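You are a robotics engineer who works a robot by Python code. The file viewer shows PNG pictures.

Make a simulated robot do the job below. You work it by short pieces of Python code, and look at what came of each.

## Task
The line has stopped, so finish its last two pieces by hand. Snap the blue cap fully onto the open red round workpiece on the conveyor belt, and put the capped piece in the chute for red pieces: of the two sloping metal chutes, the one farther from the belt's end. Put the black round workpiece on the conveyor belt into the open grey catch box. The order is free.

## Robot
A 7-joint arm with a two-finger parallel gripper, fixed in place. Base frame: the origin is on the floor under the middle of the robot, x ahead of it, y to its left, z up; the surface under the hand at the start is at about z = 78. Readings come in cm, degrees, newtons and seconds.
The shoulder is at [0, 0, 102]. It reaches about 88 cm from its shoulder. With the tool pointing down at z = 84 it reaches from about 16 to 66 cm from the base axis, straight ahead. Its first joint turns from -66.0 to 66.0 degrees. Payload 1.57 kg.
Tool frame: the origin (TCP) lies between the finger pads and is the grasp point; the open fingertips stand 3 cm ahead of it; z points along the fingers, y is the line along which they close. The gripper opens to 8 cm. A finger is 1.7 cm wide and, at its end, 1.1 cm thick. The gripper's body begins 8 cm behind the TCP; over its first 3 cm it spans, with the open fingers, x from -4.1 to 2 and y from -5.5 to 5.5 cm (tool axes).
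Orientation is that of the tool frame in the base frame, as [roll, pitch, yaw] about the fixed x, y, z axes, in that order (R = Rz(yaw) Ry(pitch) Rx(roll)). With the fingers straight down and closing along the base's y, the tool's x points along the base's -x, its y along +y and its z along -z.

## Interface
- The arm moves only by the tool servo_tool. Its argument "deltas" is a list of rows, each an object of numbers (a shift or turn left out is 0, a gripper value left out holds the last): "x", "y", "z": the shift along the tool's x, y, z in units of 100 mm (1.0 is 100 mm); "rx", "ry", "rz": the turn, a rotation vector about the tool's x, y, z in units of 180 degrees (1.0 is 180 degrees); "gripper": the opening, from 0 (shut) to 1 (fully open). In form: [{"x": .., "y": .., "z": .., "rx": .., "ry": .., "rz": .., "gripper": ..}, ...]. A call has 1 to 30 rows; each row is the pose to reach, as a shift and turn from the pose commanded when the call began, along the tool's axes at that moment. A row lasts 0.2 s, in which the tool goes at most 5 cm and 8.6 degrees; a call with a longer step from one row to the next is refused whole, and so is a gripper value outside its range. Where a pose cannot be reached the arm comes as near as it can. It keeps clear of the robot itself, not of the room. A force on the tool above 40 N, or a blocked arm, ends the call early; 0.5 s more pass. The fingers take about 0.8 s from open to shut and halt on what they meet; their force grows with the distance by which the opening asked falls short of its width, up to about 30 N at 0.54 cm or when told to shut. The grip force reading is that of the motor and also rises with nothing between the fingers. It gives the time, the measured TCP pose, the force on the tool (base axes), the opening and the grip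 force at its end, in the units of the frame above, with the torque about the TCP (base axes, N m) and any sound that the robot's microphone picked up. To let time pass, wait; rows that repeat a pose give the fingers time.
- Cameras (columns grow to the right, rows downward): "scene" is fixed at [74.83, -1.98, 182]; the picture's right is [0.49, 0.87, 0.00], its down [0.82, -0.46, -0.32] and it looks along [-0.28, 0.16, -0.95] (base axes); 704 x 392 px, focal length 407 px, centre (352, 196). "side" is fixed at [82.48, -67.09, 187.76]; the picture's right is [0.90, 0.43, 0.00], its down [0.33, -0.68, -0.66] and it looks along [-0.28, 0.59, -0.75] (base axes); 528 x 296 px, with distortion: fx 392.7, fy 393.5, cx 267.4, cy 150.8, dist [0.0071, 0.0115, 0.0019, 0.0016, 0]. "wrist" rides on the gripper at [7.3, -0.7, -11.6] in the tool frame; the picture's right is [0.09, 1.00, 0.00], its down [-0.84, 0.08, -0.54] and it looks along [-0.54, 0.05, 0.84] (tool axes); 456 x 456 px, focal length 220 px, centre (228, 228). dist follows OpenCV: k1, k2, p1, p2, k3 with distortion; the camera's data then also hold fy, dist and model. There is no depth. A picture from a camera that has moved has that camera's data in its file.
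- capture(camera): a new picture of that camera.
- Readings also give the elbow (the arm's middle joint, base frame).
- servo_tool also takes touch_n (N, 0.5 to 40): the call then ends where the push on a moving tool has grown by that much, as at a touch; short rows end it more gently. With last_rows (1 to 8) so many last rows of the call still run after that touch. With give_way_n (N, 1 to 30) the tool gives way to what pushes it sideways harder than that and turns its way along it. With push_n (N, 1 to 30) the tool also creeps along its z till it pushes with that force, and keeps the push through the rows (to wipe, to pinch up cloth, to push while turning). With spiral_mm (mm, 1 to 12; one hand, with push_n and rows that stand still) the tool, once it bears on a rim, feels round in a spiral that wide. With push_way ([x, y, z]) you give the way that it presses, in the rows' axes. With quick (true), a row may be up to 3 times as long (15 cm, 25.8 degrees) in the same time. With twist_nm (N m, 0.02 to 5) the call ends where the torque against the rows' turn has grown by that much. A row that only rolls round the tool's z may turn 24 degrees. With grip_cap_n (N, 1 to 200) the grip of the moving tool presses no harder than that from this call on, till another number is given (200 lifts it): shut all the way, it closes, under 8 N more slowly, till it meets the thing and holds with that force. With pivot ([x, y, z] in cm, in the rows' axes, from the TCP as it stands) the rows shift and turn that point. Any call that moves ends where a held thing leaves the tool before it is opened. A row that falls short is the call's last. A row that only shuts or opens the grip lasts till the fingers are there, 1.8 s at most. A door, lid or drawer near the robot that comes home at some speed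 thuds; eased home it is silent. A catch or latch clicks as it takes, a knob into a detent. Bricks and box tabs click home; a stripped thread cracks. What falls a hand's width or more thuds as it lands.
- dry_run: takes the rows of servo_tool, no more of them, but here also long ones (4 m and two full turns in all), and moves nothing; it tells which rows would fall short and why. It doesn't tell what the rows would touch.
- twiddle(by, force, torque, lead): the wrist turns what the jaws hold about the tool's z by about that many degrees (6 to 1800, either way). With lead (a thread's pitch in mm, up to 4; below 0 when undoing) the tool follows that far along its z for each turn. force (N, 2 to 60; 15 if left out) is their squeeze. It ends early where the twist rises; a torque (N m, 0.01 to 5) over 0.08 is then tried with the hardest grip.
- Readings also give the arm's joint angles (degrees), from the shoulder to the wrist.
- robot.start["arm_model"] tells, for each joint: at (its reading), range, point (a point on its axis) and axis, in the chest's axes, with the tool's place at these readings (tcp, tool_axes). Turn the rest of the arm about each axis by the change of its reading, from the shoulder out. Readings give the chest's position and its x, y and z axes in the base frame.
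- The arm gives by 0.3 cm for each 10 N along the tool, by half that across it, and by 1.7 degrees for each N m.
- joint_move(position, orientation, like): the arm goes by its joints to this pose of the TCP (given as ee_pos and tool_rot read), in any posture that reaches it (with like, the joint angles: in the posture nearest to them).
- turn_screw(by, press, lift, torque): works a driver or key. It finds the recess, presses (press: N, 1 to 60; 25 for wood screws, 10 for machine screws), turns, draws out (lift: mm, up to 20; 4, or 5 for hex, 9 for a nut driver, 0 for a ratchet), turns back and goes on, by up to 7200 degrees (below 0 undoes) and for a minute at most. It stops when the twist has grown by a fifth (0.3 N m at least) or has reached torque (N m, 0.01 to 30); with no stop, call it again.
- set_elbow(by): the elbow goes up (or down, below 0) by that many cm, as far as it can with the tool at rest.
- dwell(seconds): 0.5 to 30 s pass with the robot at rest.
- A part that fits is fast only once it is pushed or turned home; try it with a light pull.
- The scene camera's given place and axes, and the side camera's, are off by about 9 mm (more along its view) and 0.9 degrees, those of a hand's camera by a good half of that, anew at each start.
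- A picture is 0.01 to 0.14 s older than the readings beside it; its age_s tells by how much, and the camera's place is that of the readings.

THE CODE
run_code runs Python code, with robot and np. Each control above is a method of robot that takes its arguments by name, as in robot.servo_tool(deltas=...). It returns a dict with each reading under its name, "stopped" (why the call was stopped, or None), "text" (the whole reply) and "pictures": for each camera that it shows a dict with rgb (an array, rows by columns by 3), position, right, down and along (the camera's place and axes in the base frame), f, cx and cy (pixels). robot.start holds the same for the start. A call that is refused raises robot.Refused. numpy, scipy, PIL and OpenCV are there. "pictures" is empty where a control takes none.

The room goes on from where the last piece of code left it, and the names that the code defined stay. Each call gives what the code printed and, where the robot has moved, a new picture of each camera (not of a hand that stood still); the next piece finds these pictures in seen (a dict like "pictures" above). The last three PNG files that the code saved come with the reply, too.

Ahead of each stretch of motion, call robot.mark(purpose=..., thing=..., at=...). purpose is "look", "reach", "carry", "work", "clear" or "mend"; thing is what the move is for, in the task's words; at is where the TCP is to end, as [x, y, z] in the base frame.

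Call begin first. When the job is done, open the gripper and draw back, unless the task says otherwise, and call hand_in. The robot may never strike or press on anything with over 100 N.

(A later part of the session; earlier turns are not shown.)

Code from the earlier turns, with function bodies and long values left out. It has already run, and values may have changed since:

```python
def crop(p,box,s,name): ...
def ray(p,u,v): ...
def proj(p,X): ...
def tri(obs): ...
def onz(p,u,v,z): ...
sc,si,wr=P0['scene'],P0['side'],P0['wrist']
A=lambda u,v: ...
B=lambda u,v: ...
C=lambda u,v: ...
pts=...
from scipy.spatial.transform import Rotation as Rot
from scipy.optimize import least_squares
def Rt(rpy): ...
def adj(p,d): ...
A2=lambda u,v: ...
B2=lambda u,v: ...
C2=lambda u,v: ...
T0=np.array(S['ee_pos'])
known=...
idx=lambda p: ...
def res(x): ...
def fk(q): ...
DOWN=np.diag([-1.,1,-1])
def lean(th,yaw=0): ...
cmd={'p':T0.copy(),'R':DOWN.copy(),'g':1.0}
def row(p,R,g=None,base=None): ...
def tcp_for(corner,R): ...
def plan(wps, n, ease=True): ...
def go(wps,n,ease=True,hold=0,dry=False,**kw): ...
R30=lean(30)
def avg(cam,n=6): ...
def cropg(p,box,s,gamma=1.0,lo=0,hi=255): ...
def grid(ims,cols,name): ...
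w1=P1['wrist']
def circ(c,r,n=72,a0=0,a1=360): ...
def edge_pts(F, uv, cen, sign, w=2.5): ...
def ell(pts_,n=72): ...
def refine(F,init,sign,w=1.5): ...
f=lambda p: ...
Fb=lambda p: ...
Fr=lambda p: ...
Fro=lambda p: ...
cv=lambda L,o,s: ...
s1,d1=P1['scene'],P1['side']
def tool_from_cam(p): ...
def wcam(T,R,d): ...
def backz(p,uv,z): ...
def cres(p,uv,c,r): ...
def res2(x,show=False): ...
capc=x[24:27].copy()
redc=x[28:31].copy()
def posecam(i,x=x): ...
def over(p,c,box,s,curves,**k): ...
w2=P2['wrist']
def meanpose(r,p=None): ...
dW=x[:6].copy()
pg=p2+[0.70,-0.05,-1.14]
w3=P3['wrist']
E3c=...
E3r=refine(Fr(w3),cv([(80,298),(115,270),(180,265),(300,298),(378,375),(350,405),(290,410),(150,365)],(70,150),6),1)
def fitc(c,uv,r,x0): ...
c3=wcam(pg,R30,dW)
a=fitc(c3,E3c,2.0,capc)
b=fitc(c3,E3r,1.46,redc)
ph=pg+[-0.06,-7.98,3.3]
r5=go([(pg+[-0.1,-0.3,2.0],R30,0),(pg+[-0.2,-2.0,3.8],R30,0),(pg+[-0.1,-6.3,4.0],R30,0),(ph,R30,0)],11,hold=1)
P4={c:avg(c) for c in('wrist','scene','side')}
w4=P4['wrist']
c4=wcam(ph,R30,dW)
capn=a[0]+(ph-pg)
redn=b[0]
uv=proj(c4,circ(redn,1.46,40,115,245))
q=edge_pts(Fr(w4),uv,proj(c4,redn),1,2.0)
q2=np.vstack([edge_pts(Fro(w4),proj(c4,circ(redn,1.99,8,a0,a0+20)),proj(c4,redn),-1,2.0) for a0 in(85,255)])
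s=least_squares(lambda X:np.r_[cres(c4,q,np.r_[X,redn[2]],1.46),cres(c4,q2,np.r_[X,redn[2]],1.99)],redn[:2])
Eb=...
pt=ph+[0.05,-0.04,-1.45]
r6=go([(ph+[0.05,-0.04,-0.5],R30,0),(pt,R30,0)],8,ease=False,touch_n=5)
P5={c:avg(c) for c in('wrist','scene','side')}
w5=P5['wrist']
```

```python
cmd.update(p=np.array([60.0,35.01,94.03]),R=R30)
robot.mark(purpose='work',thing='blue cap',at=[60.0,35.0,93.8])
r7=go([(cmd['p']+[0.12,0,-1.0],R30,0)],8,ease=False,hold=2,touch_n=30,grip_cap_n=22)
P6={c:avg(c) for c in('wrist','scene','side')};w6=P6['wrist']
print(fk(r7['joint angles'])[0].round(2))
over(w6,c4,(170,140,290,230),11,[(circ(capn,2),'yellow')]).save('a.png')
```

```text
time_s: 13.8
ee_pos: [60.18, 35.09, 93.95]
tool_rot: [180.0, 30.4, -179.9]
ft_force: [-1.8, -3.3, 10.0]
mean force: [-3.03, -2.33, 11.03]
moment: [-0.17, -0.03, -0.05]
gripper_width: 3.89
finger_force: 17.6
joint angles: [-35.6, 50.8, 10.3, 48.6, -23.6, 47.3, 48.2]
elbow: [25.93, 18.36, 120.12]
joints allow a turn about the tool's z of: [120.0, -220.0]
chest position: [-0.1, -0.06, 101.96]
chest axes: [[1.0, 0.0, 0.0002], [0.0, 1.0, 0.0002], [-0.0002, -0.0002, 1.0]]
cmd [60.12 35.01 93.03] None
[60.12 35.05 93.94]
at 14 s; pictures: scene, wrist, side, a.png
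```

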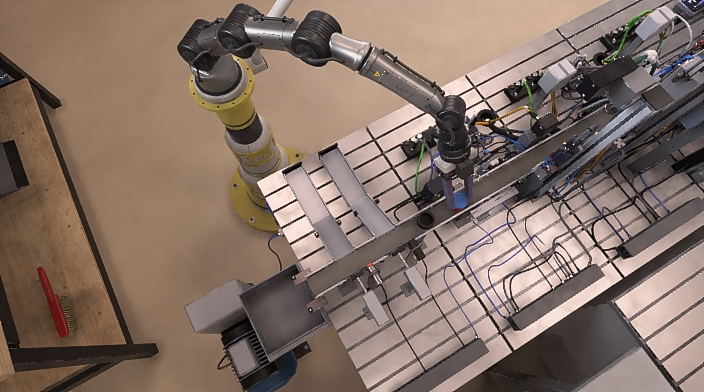

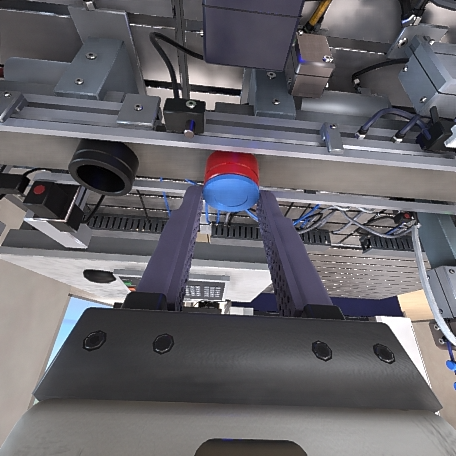

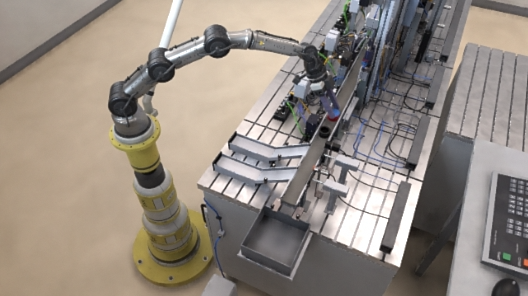

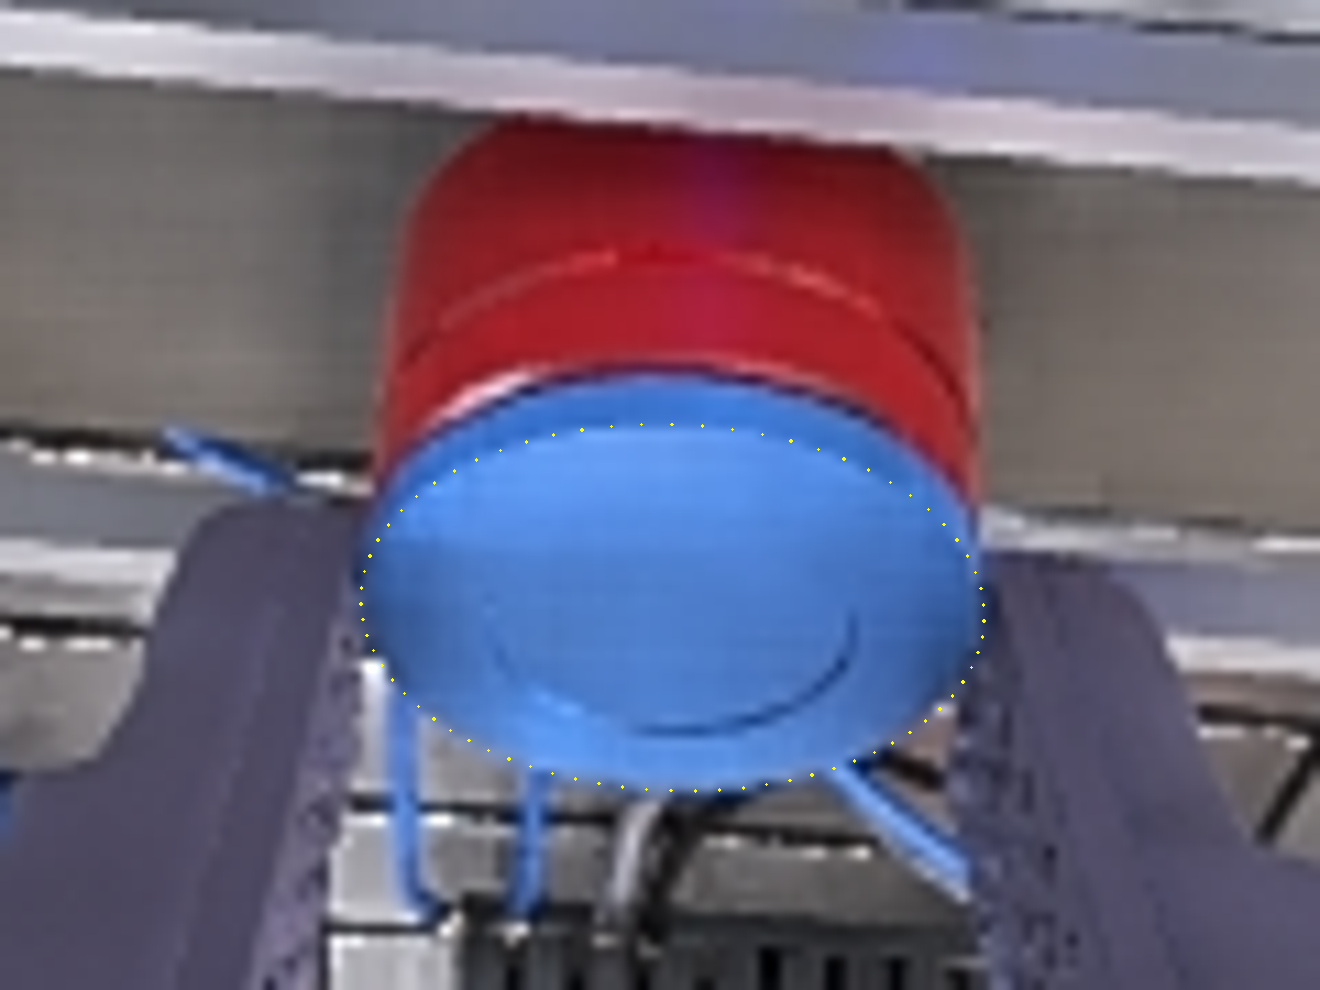

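```python
robot.mark(purpose='work',thing='blue cap',at=[60.0,35.0,93.8])
r8=go([(np.array([59.74,34.80,91.35]),R30,0)],8,ease=False,hold=2,touch_n=22)
P7={c:avg(c) for c in('wrist','scene','side')};w7=P7['wrist']
print(fk(r8['joint angles'])[0].round(2))
over(w7,c4,(170,140,290,230),11,[(circ(capn,2),'yellow')]).save('a.png')
```

```text
time_s: 15.9
ee_pos: [59.99, 35.09, 93.23]
tool_rot: [179.5, 31.7, 179.9]
ft_force: [0.5, -1.0, 19.3]
mean force: [-0.14, -1.68, 19.96]
moment: [-0.05, -0.23, -0.03]
gripper_width: 3.94
finger_force: 16.7
joint angles: [-35.7, 49.7, 12.0, 50.3, -25.5, 44.1, 50.4]
elbow: [25.95, 18.68, 120.45]
joints allow a turn about the tool's z of: [120.0, -220.0]
chest position: [-0.11, -0.07, 101.96]
chest axes: [[1.0, 0.0, 0.0003], [0.0, 1.0, 0.0002], [-0.0003, -0.0002, 1.0]]
heard: snap
cmd [59.74 34.8  91.35] None
[60.09 35.03 93.15]
at 16 s; pictures: scene, wrist, side, a.png
```

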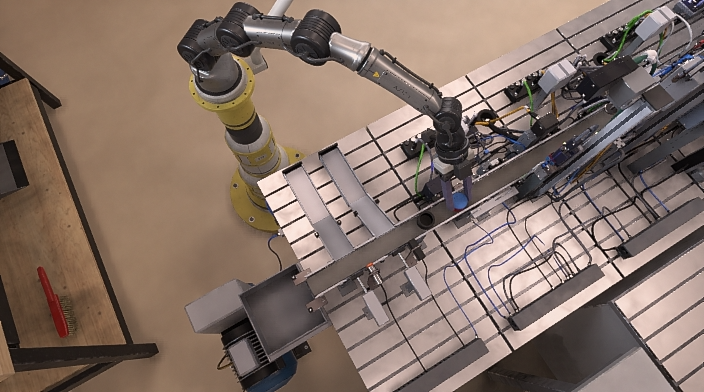

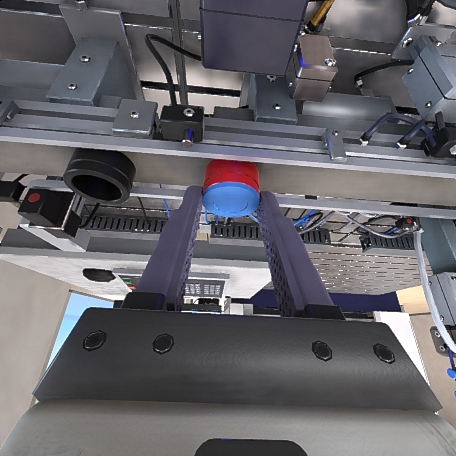

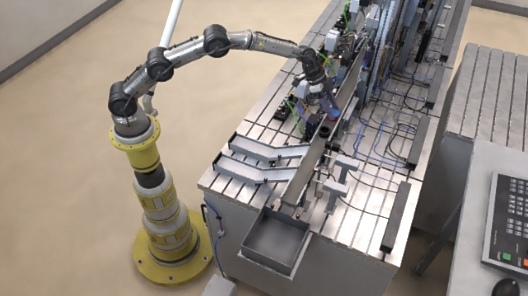

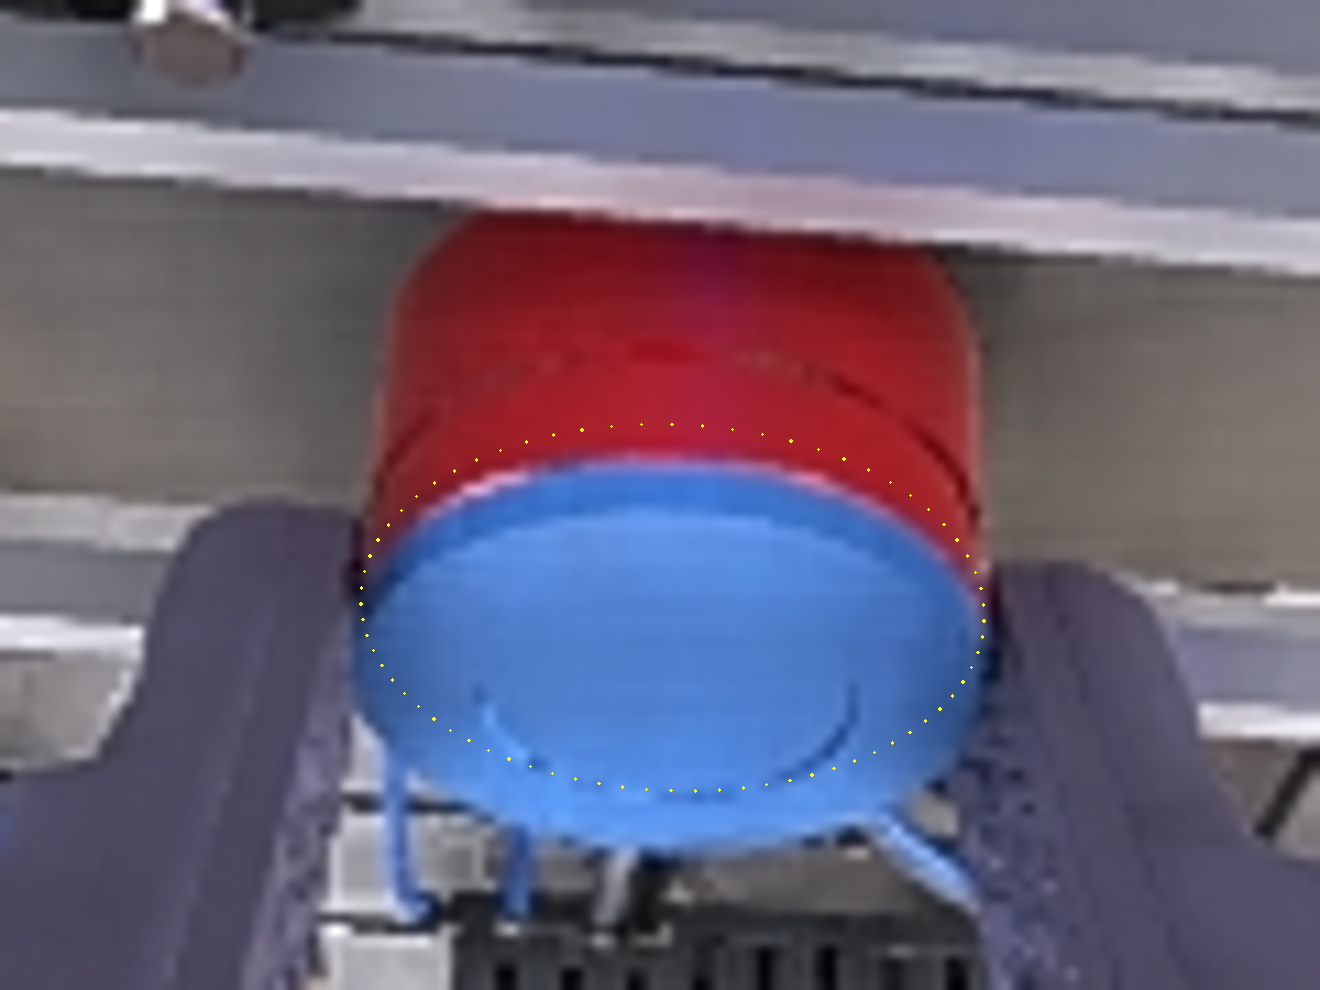

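```python
T7,R7=meanpose(r8,w7);c7=wcam(T7,R7,dW)
E7=refine(Fb(w7),cv([(352,660),(440,560),(660,510),(890,570),(992,690),(890,800),(670,850),(450,795)],(170,140),11),-1)
Gd=f(w7)[...,1]
e,c_=ell(cv([(352,660),(440,560),(660,510),(890,570),(992,690),(890,800),(670,850),(450,795)],(170,140),11))
E7=edge_pts(Fb(w7)+0.7*Gd*0,e,c_,-1,1.0)
def tiltres(X,c,uv):
    Rr=Rot.from_rotvec([np.radians(X[3]),np.radians(X[4]),0]).as_matrix();cc=dict(c);cc['position']=X[:3]+Rr.T@(c['position']-X[:3])
    for k in('right','down','along'):cc[k]=Rr.T@c[k]
    return cres(cc,uv,X[:3],2.0)
print(fitc(c7,E7,2.0,[61,35,91.4]),least_squares(tiltres,[61,35,91.4,0,0],args=(c7,E7),loss='soft_l1',f_scale=.4).x.round(2))
cropg(wr,(45,85,180,265),7).save('a.png')
cropg(d1,(220,122,320,192),13).save('b.png')
cropg(s1,(275,135,405,270),9).save('c.png')
```

```text
(array([61.051, 35.123, 91.386]), np.float64(0.7)) [61.14 35.13 91.33 -0.43 -0.58]
at 16 s; pictures: a.png, b.png, c.png
```

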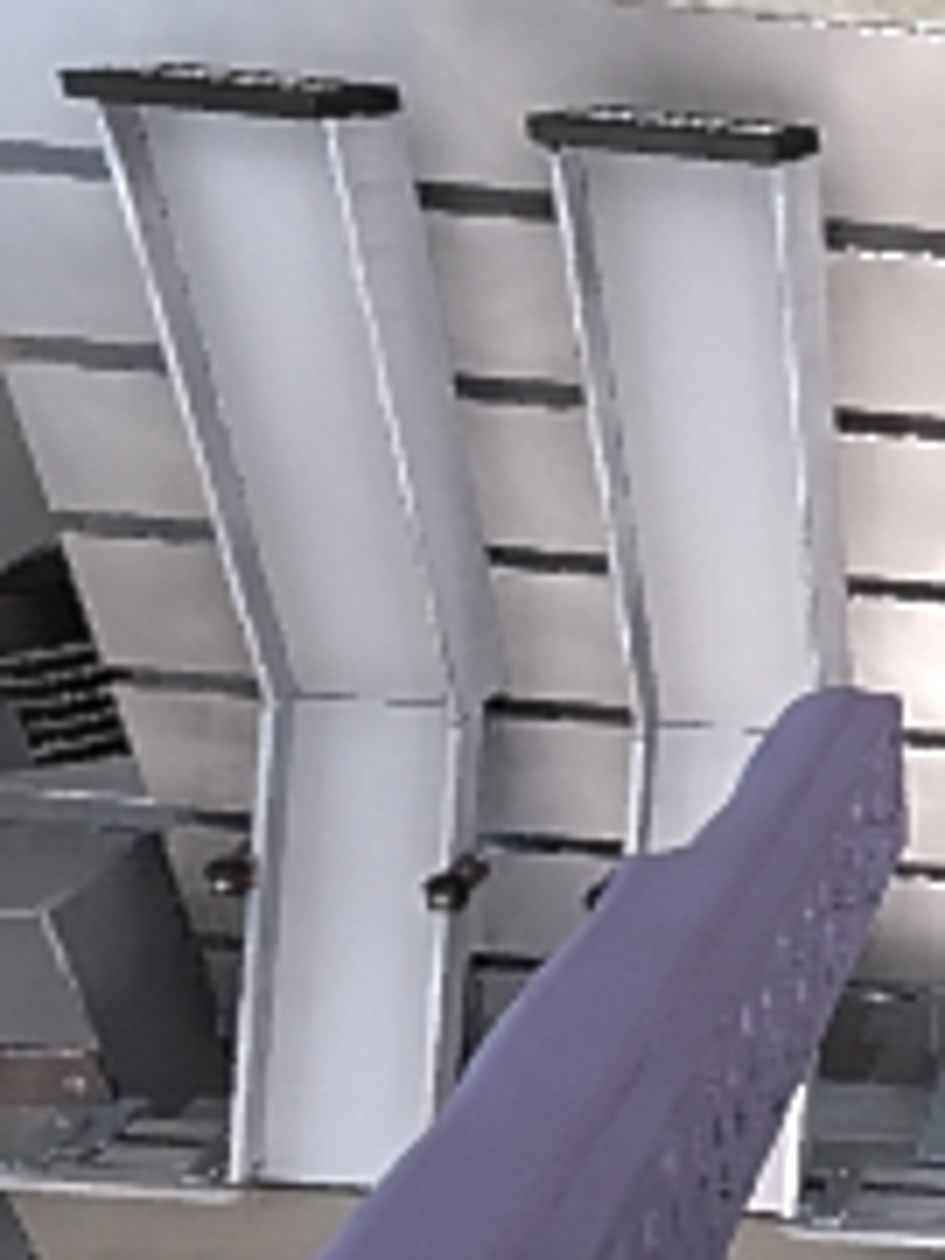

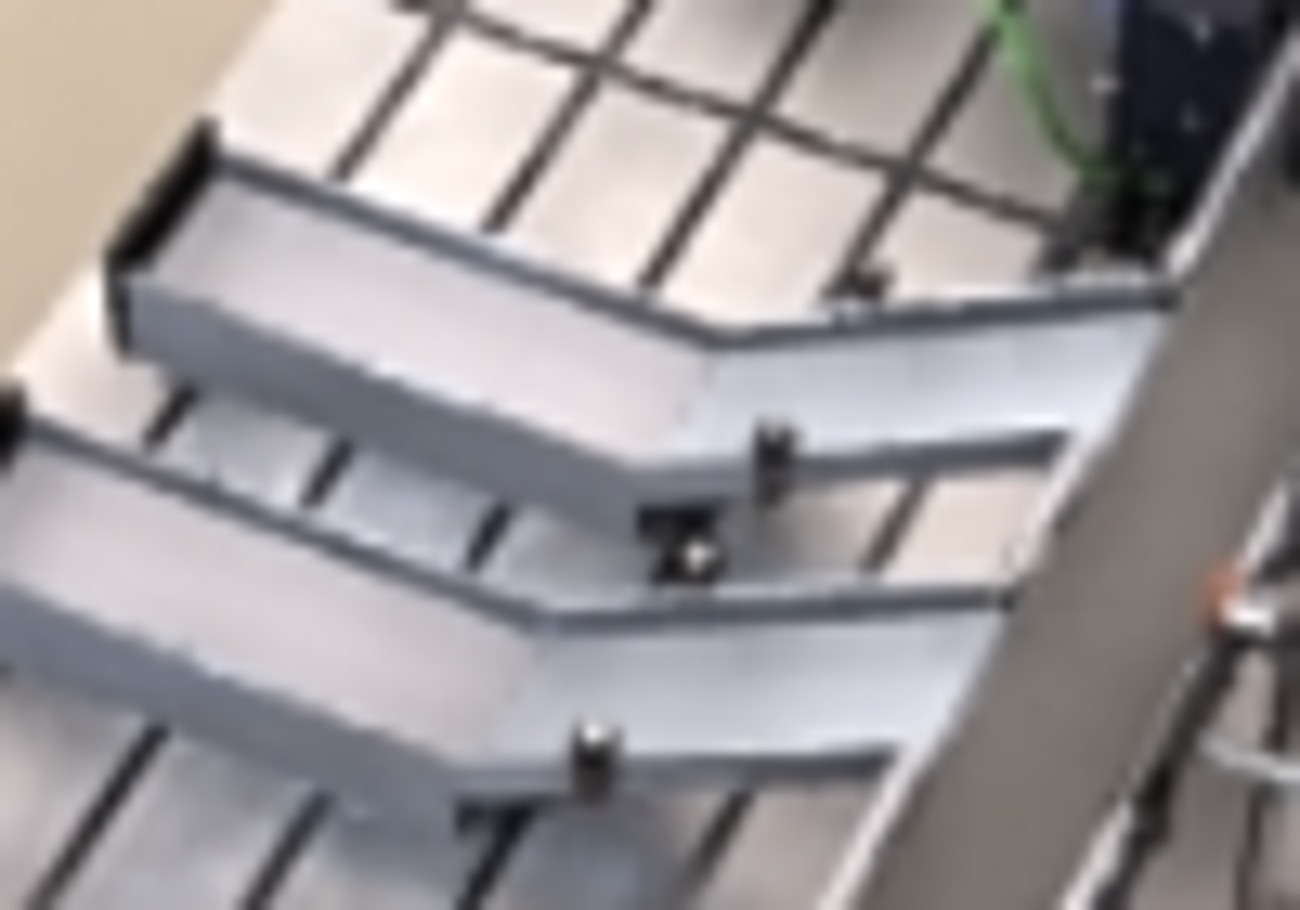

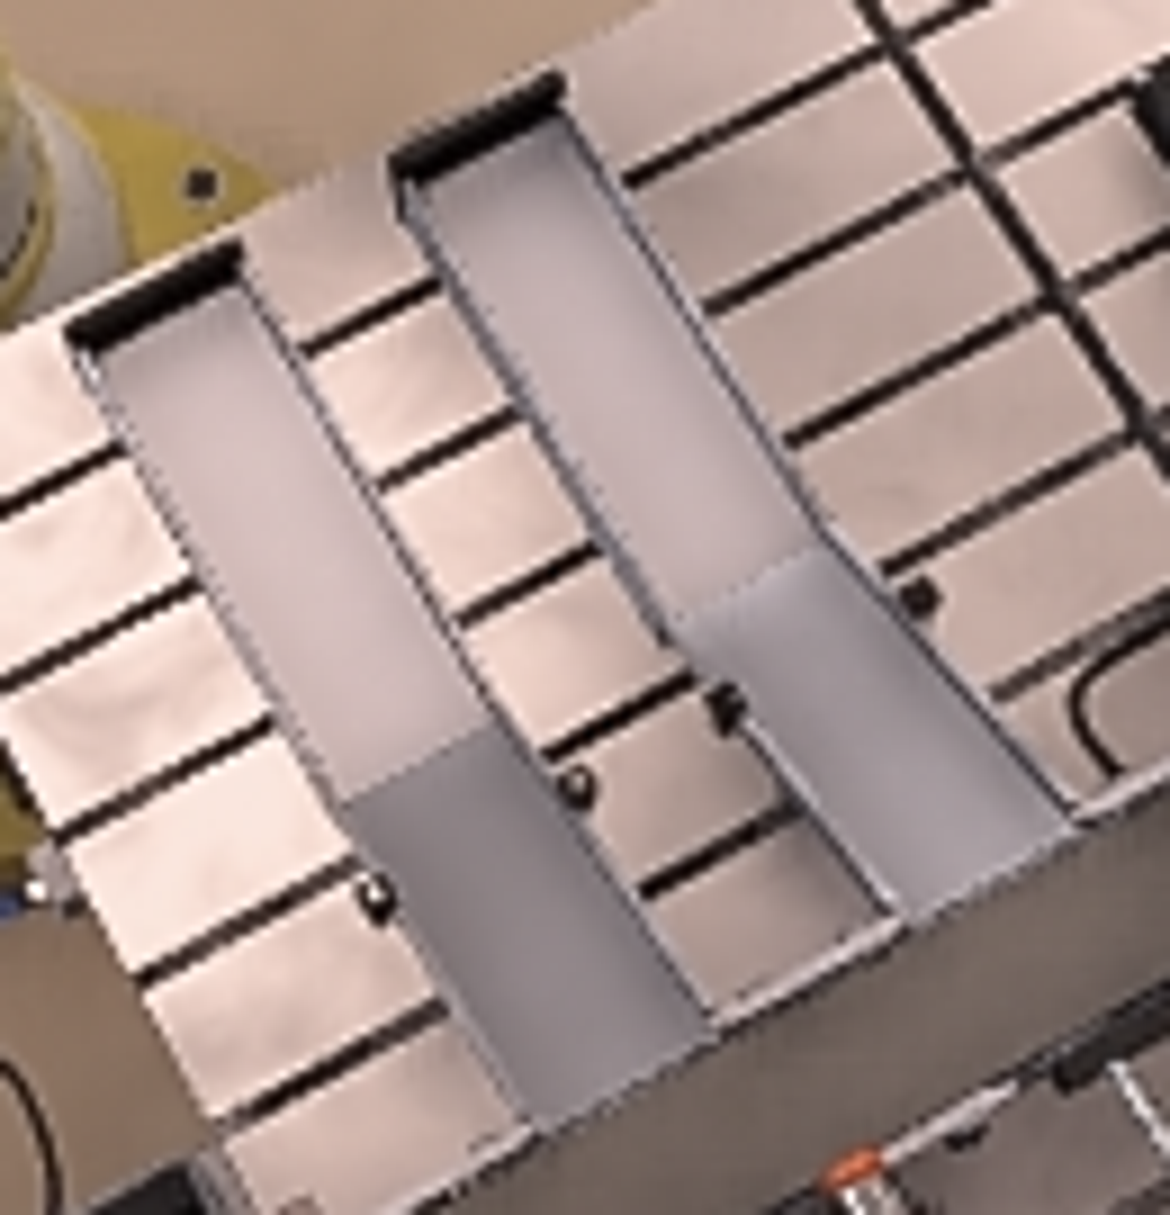

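```python
A3=lambda u,v:(sc,275+u/9,135+v/9)
B3=lambda u,v:(si,220+u/13,122+v/13)
C3=lambda u,v:(wr,45+u/7,85+v/7)
Q={k:pts[k] for k in('cap','red','black','tablecorner','seam','box1','box2','box3','box4','wb_far_lo','bb_near','bb_far','green')}
Q.update({
'stop2 topL':[A3(390,163),B3(115,258),C3(529,128)],
'stop2 topR':[A3(560,75),B3(208,120),C3(772,152)],
'stop1 topL':[A3(68,330),C3(61,84)],
'stop1 topR':[A3(240,243),C3(315,104)],
'knee2 walltopL':[A3(668,622),B3(632,468),C3(636,724)],
'knee2 floorR':[A3(812,545),B3(718,352)],
'knee2 walltopR':[A3(822,530),B3(718,325)],
'knee1 walltopL':[A3(333,800),B3(452,770),C3(268,700)],
'knee1 walltopR':[A3(495,715),B3(548,608),C3(455,712)],
'knee1 floorL':[A3(345,802),C3(293,694)],
'top2R':[A3(1078,820),B3(1175,278),C3(795,1220)],
'knob1L':[A3(376,893),B3(597,735),C3(225,882)],
'knob2L':[A3(730,703),B3(775,430)],
'x1':[A3(893,45),B3(447,15)],
'x2':[A3(972,172),B3(602,66),C2(105,63)],
'x3':[A3(1055,298),B3(757,120),C2(100,228)],
'x4':[A3(1140,427),B3(912,172),C2(93,375)],
})
wr0=wcam(T0,DOWN,dW)
base=[sc,si,wr0];nm=list(Q)
fix={'cap':[61.05,43.04,89.4],'red':[61.02,35.05,91.03],'black':[61.05,26.08,91.03]}
def res3(x):
    cs=[adj(c,x[6*i:6*i+6]) for i,c in enumerate(base)];r=[]
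    for i,s in enumerate([(0.7,0.6),(0.7,0.6),(0.12,0.15)]): r+=list(x[6*i:6*i+3]/s[0])+list(x[6*i+3:6*i+6]/s[1])
    for j,n in enumerate(nm):
        X=x[18+3*j:21+3*j]
        for p,u,v in Q[n]: r+=list((proj(cs[idx(p)],X)-[u,v])/(0.3 if n in fix else 0.45))
        if n in fix:r+=list((X-fix[n])/0.08)
    for X,obs in known[:2]:
        for p,u,v in obs: r+=list((proj(cs[idx(p)],X)-[u,v])/0.7)
    return np.array(r)
s3=least_squares(res3,np.r_[np.zeros(18),np.concatenate([tri(Q[n])[0] for n in nm])],loss='soft_l1')
print(s3.x[:18].reshape(3,6).round(2),np.sqrt(np.mean(s3.fun**2)))
for j,n in enumerate(nm): print(n,s3.x[18+3*j:21+3*j].round(2))
SC,SI,WR=[adj(c,s3.x[6*i:6*i+6]) for i,c in enumerate(base)]
def onplane(c,u,v,k,val):
    o,d=ray(c,u,v);return (o+d*(val-o[k])/d[k]).round(2)
yl=s3.x[18+3*nm.index('knee1 walltopL')+1]
print('ch1 left wall',[onplane(WR,*C3(*q)[1:],1,yl+0.1) for q in((107,108),(145,108),(272,698),(293,694))])
yl=s3.x[18+3*nm.index('knee2 walltopL')+1]
print('ch2 left wall',[onplane(WR,*C3(*q)[1:],1,yl+0.1) for q in((560,155),(584,155),(641,722),(655,720))])
cropg(d1,(232,195,322,285),12).save('a.png')
cropg(s1,(230,255,340,370),10).save('b.png')
cropg(wr,(0,185,90,275),12).save('c.png')
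```

```text
[[-0.54 -0.21  0.79  0.18 -0.15 -0.6 ]
 [ 0.81  0.12 -0.    0.07 -0.33 -0.1 ]
 [ 0.08 -0.02 -0.05 -0.   -0.07  0.12]] 0.7518763280329807
cap [61.04 43.04 89.43]
red [61.03 35.03 91.04]
black [61.02 26.05 90.91]
tablecorner [27.27 -4.5  77.96]
seam [26.9  30.17 77.62]
box1 [ 53.14 -20.68  82.44]
box2 [ 69.41 -20.94  82.76]
box3 [53.32 -5.48 82.69]
box4 [68.96 -5.5  82.52]
wb_far_lo [47.78 40.47 94.83]
bb_near [52.27 32.66 85.45]
bb_far [55.78 32.88 85.52]
green [40.99 40.43 85.04]
stop2 topL [29.84 13.52 82.4 ]
stop2 topR [29.81 19.37 82.42]
stop1 topL [29.88  2.71 82.74]
stop1 topR [29.79  8.44 82.38]
knee2 walltopL [45.91 13.59 81.33]
knee2 floorR [46.11 18.58 81.2 ]
knee2 walltopR [46.01 18.93 81.88]
knee1 walltopL [45.98  2.65 81.42]
knee1 walltopR [45.98  8.1  81.33]
knee1 floorL [46.02  3.06 80.84]
top2R [58.49 19.34 89.2 ]
knob1L [50.1   2.42 85.38]
knob2L [50.1  13.4  85.39]
x1 [31.92 30.08 77.73]
x2 [37.04 29.88 77.95]
x3 [42.07 29.96 77.93]
x4 [47.06 29.99 78.01]
ch1 left wall [array([30.44,  2.75, 81.36]), array([30.51,  2.75, 79.87]), array([45.94,  2.75, 81.4 ]), array([46.23,  2.75, 80.36])]
ch2 left wall [array([30.5 , 13.69, 81.19]), array([30.61, 13.69, 79.63]), array([45.81, 13.69, 81.27]), array([46.2 , 13.69, 80.16])]
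at 16 s; pictures: a.png, b.png, c.png
```

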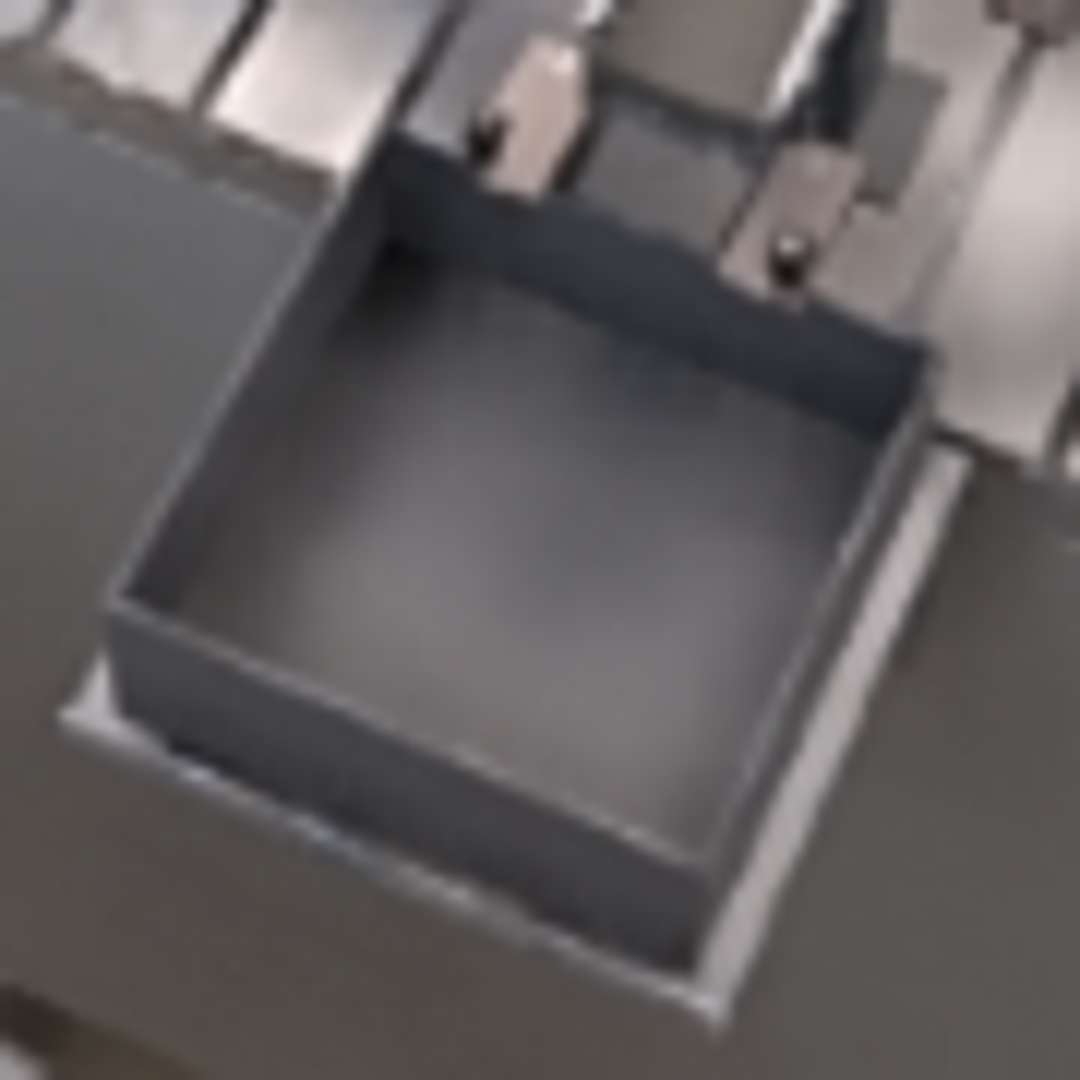

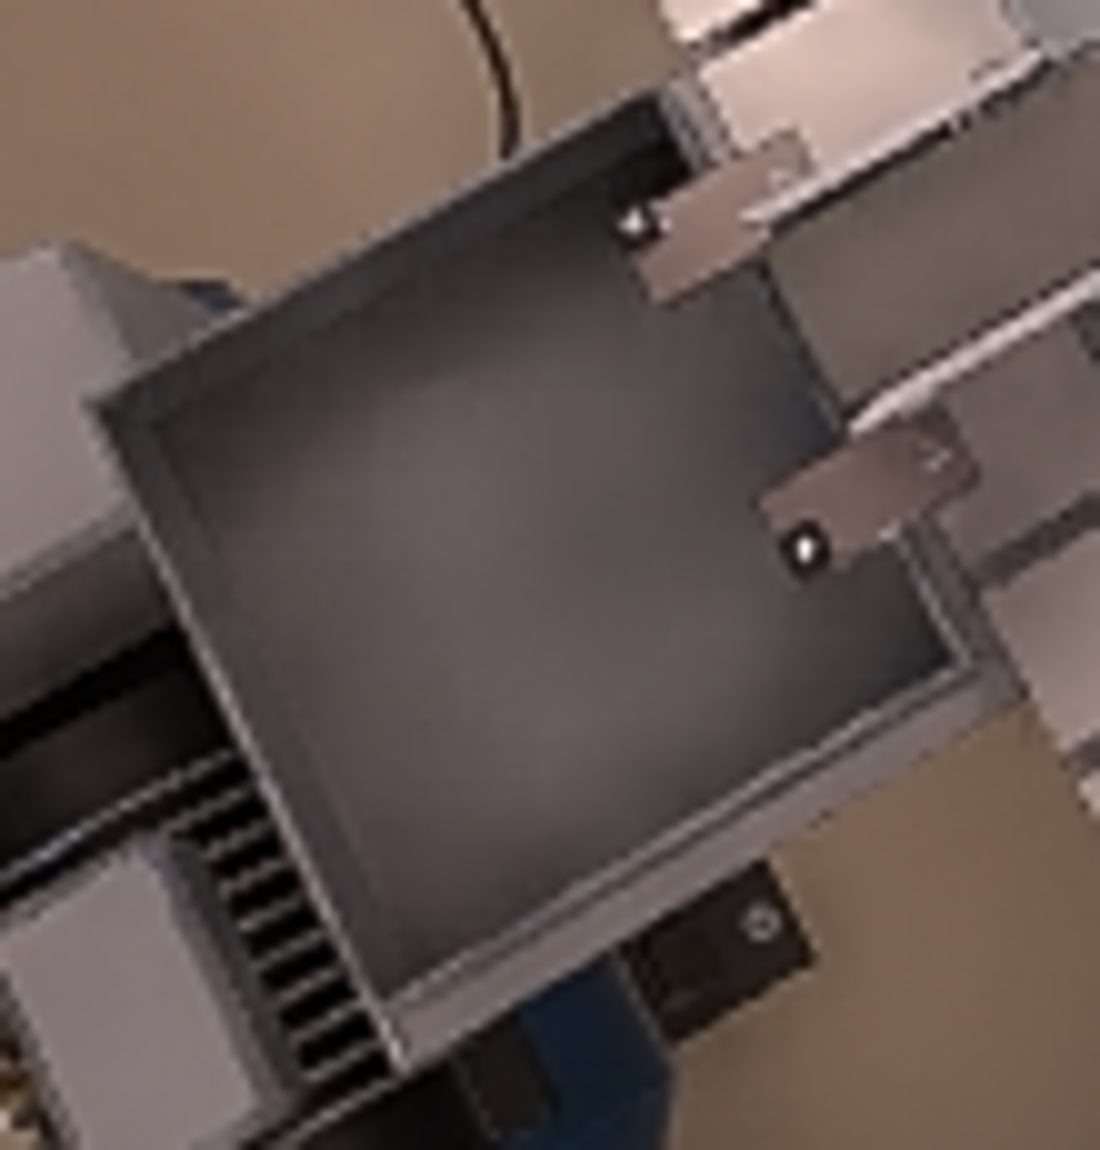

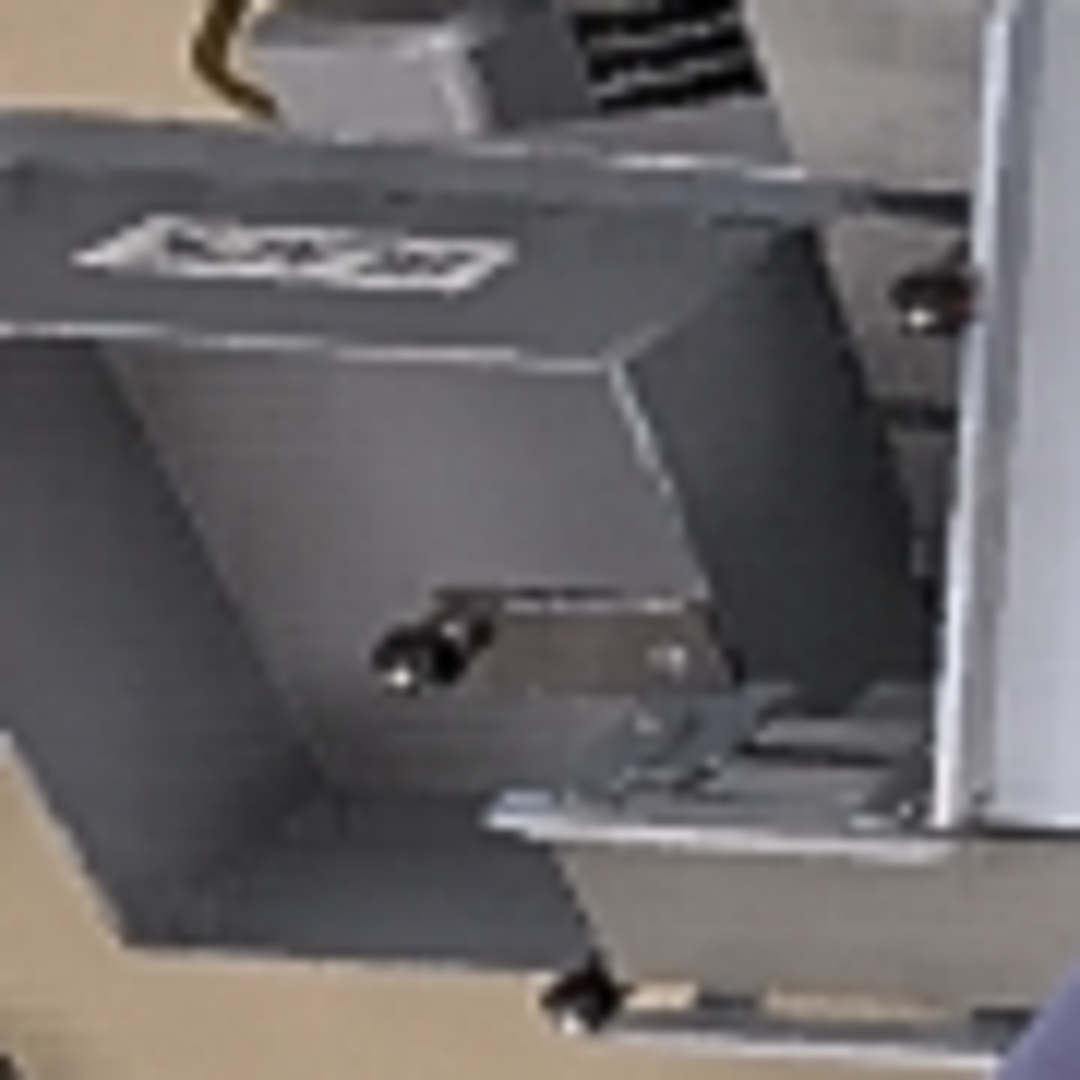

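```python
Rc=R7.copy();print(Rot.from_matrix(Rc).as_euler('xyz',degrees=True).round(2),T7.round(2))
off=np.array([61.08,35.12,88.53])-T7
pc=np.array([40,16.3,80.0])-off;print(pc.round(2))
wps=[(T7+[0,0,0.1],Rc,0),(T7+[-0.15,-0.1,2.4],Rc,0),(T7+[-3.5,-3.2,4.6],Rc,0),(pc+[6,4.6,10.3],Rc,0),(pc+[0.5,0.3,4.8],Rc,0),(pc+[0,0,2.0],Rc,0)]
tr=go(wps,20,hold=1,dry=True)
print(np.array([t[0] for t in tr]).round(1).tolist())
robot.mark(purpose='carry',thing='capped red workpiece',at=[round(float(v),1) for v in pc])
r9=go(wps,20,hold=1)
P8={c:avg(c) for c in('wrist','scene','side')};w8=P8['wrist']
cropg(w8,(130,30,330,280),5).save('a.png')
cropg(P8['side'],(220,112,320,182),13).save('b.png')
cropg(P8['scene'],(275,125,405,260),9).save('c.png')
```

```text
[179.45  31.69 179.87] [60.01 35.09 93.2 ]
[38.93 16.27 84.67]
DRY every row is in reach
[[59.8, 34.9, 91.6], [59.9, 35.0, 92.3], [60.0, 35.1, 93.4], [59.9, 35.0, 95.1], [59.3, 34.5, 96.5], [57.6, 32.9, 97.6], [55.8, 31.2, 97.8], [53.9, 29.4, 97.6], [51.9, 27.4, 97.3], [49.9, 25.4, 96.7], [47.8, 23.5, 96.1], [45.9, 21.7, 95.4], [44.1, 20.2, 94.6], [42.3, 18.7, 93.3], [40.8, 17.5, 91.8], [39.8, 16.8, 90.3], [39.3, 16.5, 89.0], [39.0, 16.3, 87.8], [39.0, 16.3, 87.0], [38.9, 16.3, 86.7], [38.9, 16.3, 86.7]]
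time_s: 18.3
ee_pos: [51.11, 26.76, 96.99]
tool_rot: [179.2, 31.7, 179.9]
ft_force: [-0.7, -1.0, -0.1]
moment: [0.04, 0.01, 0.04]
gripper_width: 1.82
finger_force: 0.1
joint angles: [-33.7, 21.5, 24.2, 79.1, -32.3, 31.8, 57.8]
elbow: [18.32, 11.99, 130.09]
joints allow a turn about the tool's z of: [120.0, -230.0]
chest position: [-0.08, -0.05, 101.96]
chest axes: [[1.0, 0.0, 0.0], [0.0, 1.0, 0.0], [0.0, 0.0, 1.0]]
stopped in row 10: the held thing left the tool; the commanded pose is now the measured one
cmd [51.11 26.76 96.99] stopped in row 10: the held thing left the tool; the commanded pose is now the measured one
at 19 s; pictures: scene, wrist, side, a.png, b.png, c.png
```

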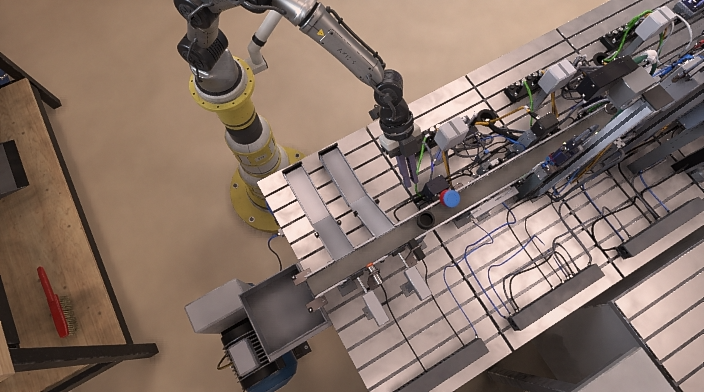

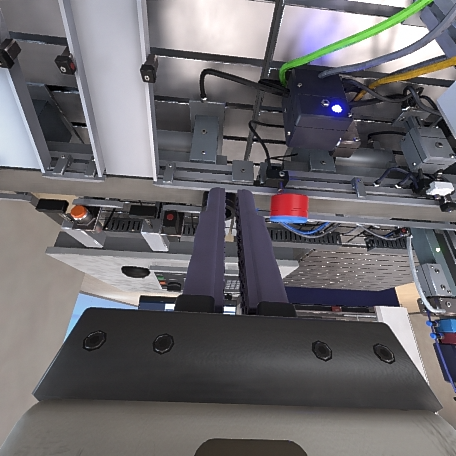

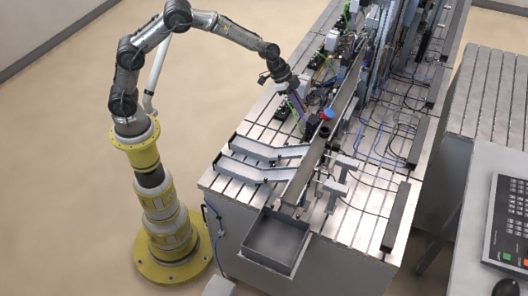

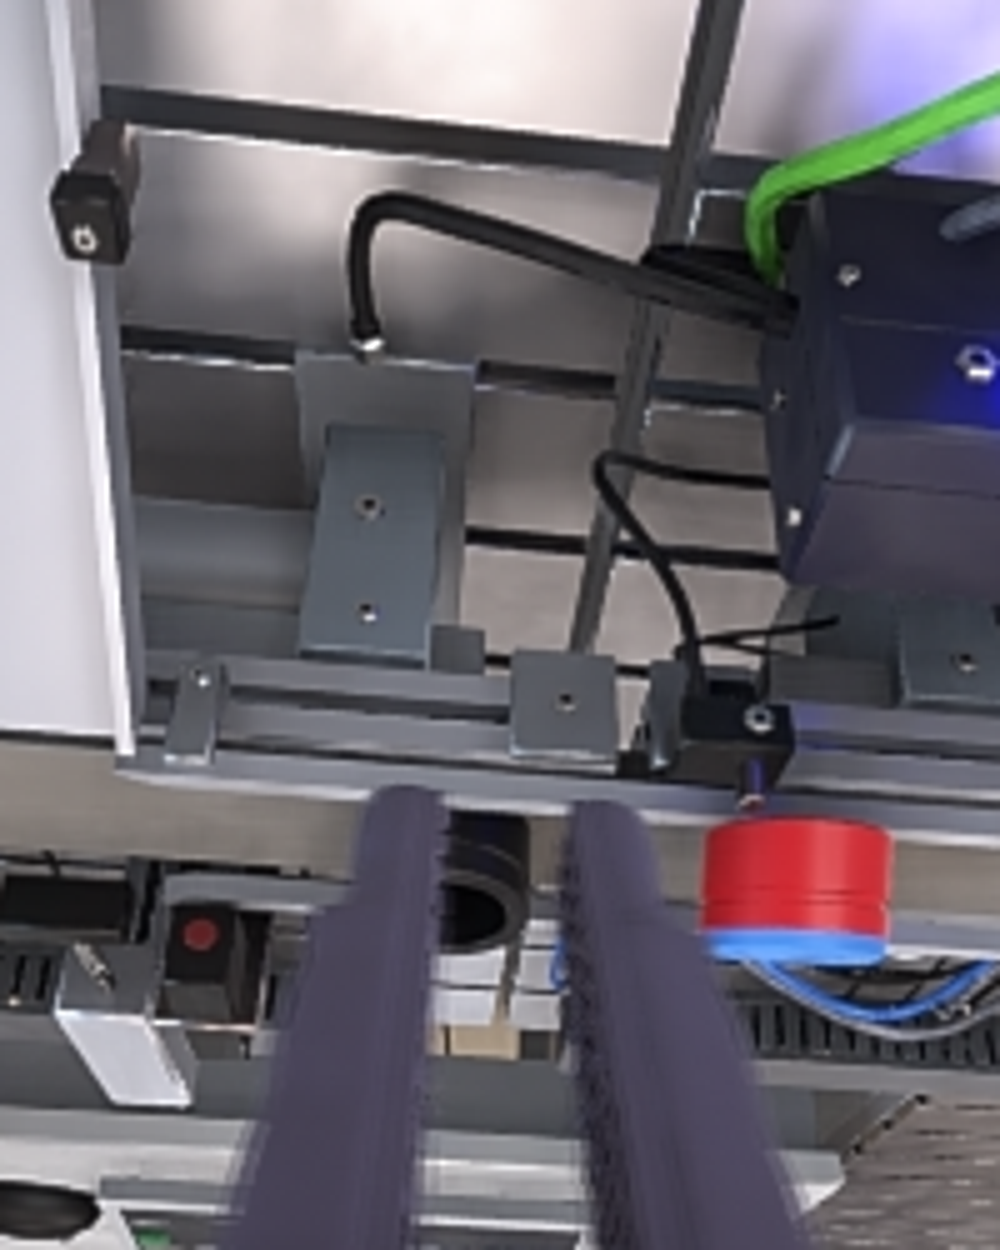

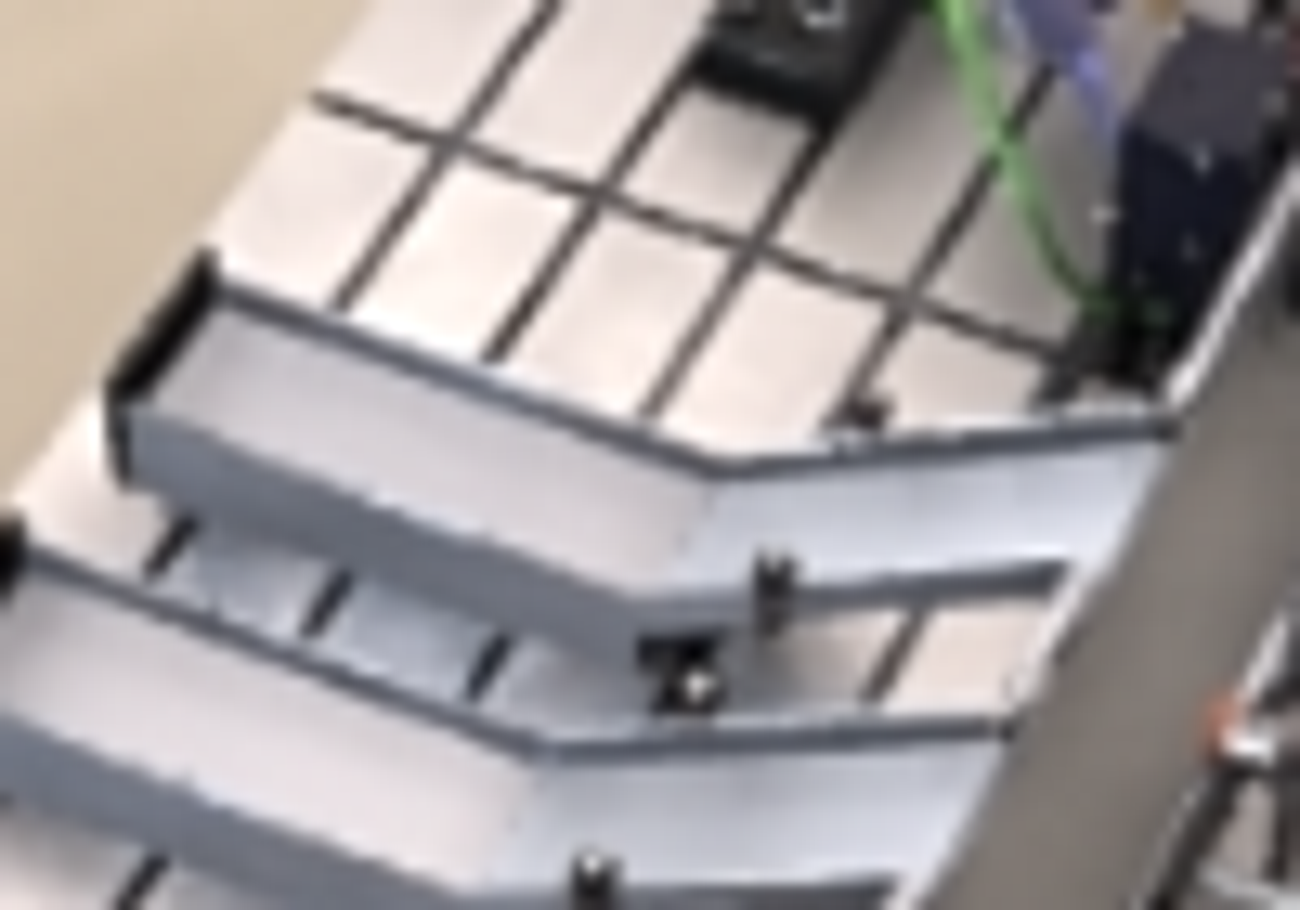

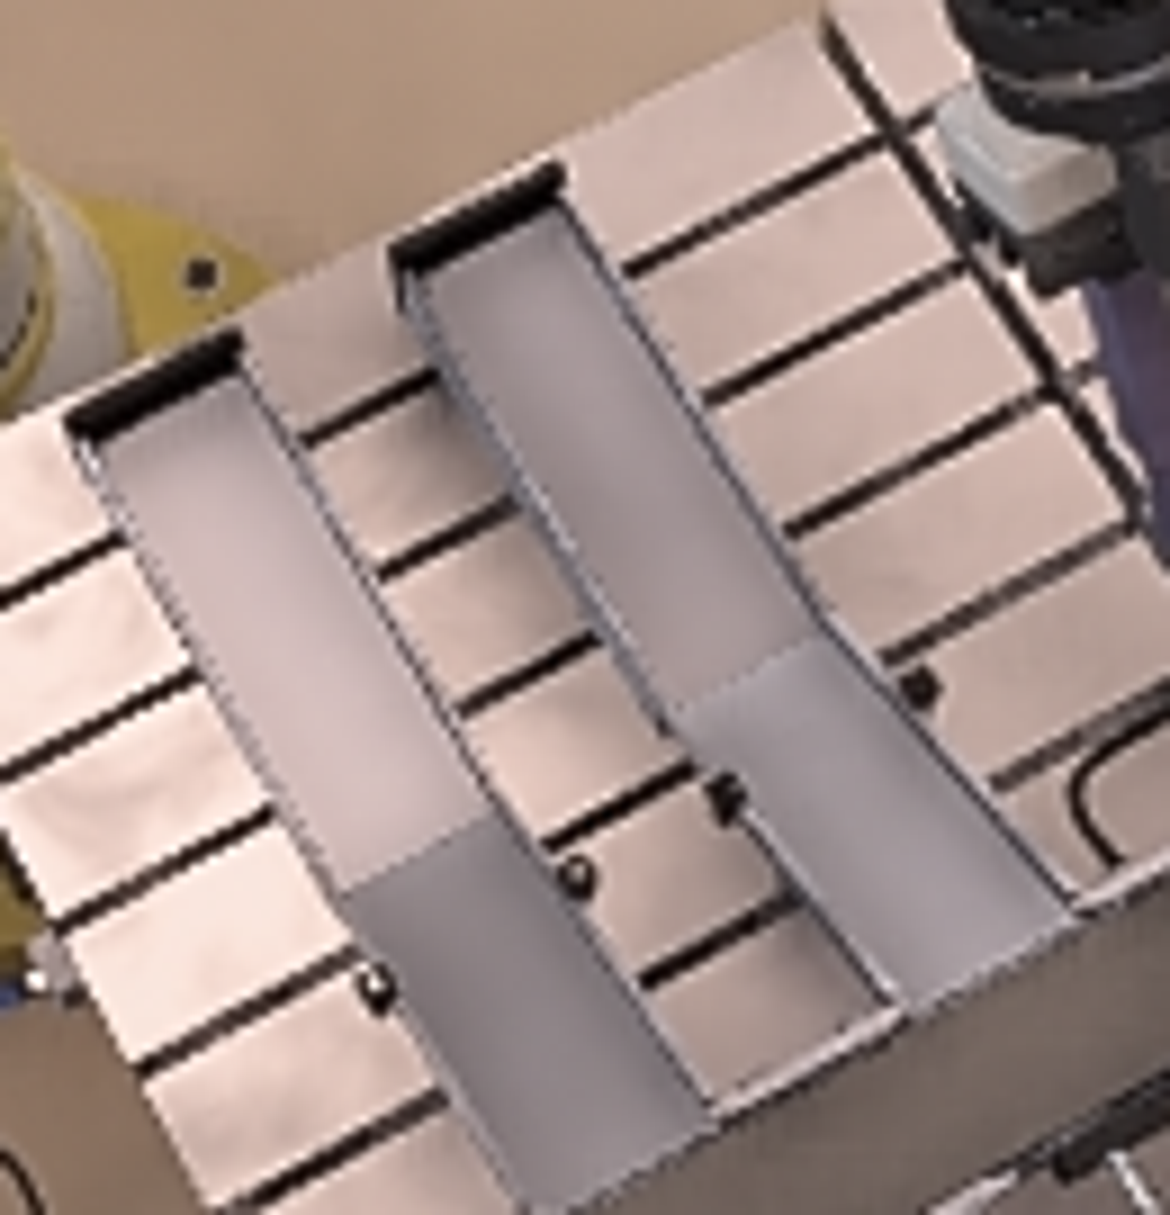

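```python
P9={c:avg(c) for c in('wrist','scene','side')};w9=P9['wrist']
print(robot.capture(camera='wrist')['text'])
cropg(w9,(245,155,335,235),13).save('a.png')
grid([cropg(P9['side'],(305,95,350,140),15),cropg(d1,(305,95,350,140),15),cropg(P9['scene'],(425,175,470,220),15),cropg(s1,(425,175,470,220),15)],2,'b.png')
grid([cropg(w7,(160,100,220,160),10),cropg(w4,(165,85,225,145),10),cropg(w2,(20,105,80,165),10),cropg(w1,(70,95,130,155),10)],2,'c.png')
```

```text
taken
at 19 s; pictures: a.png, b.png, c.png
```

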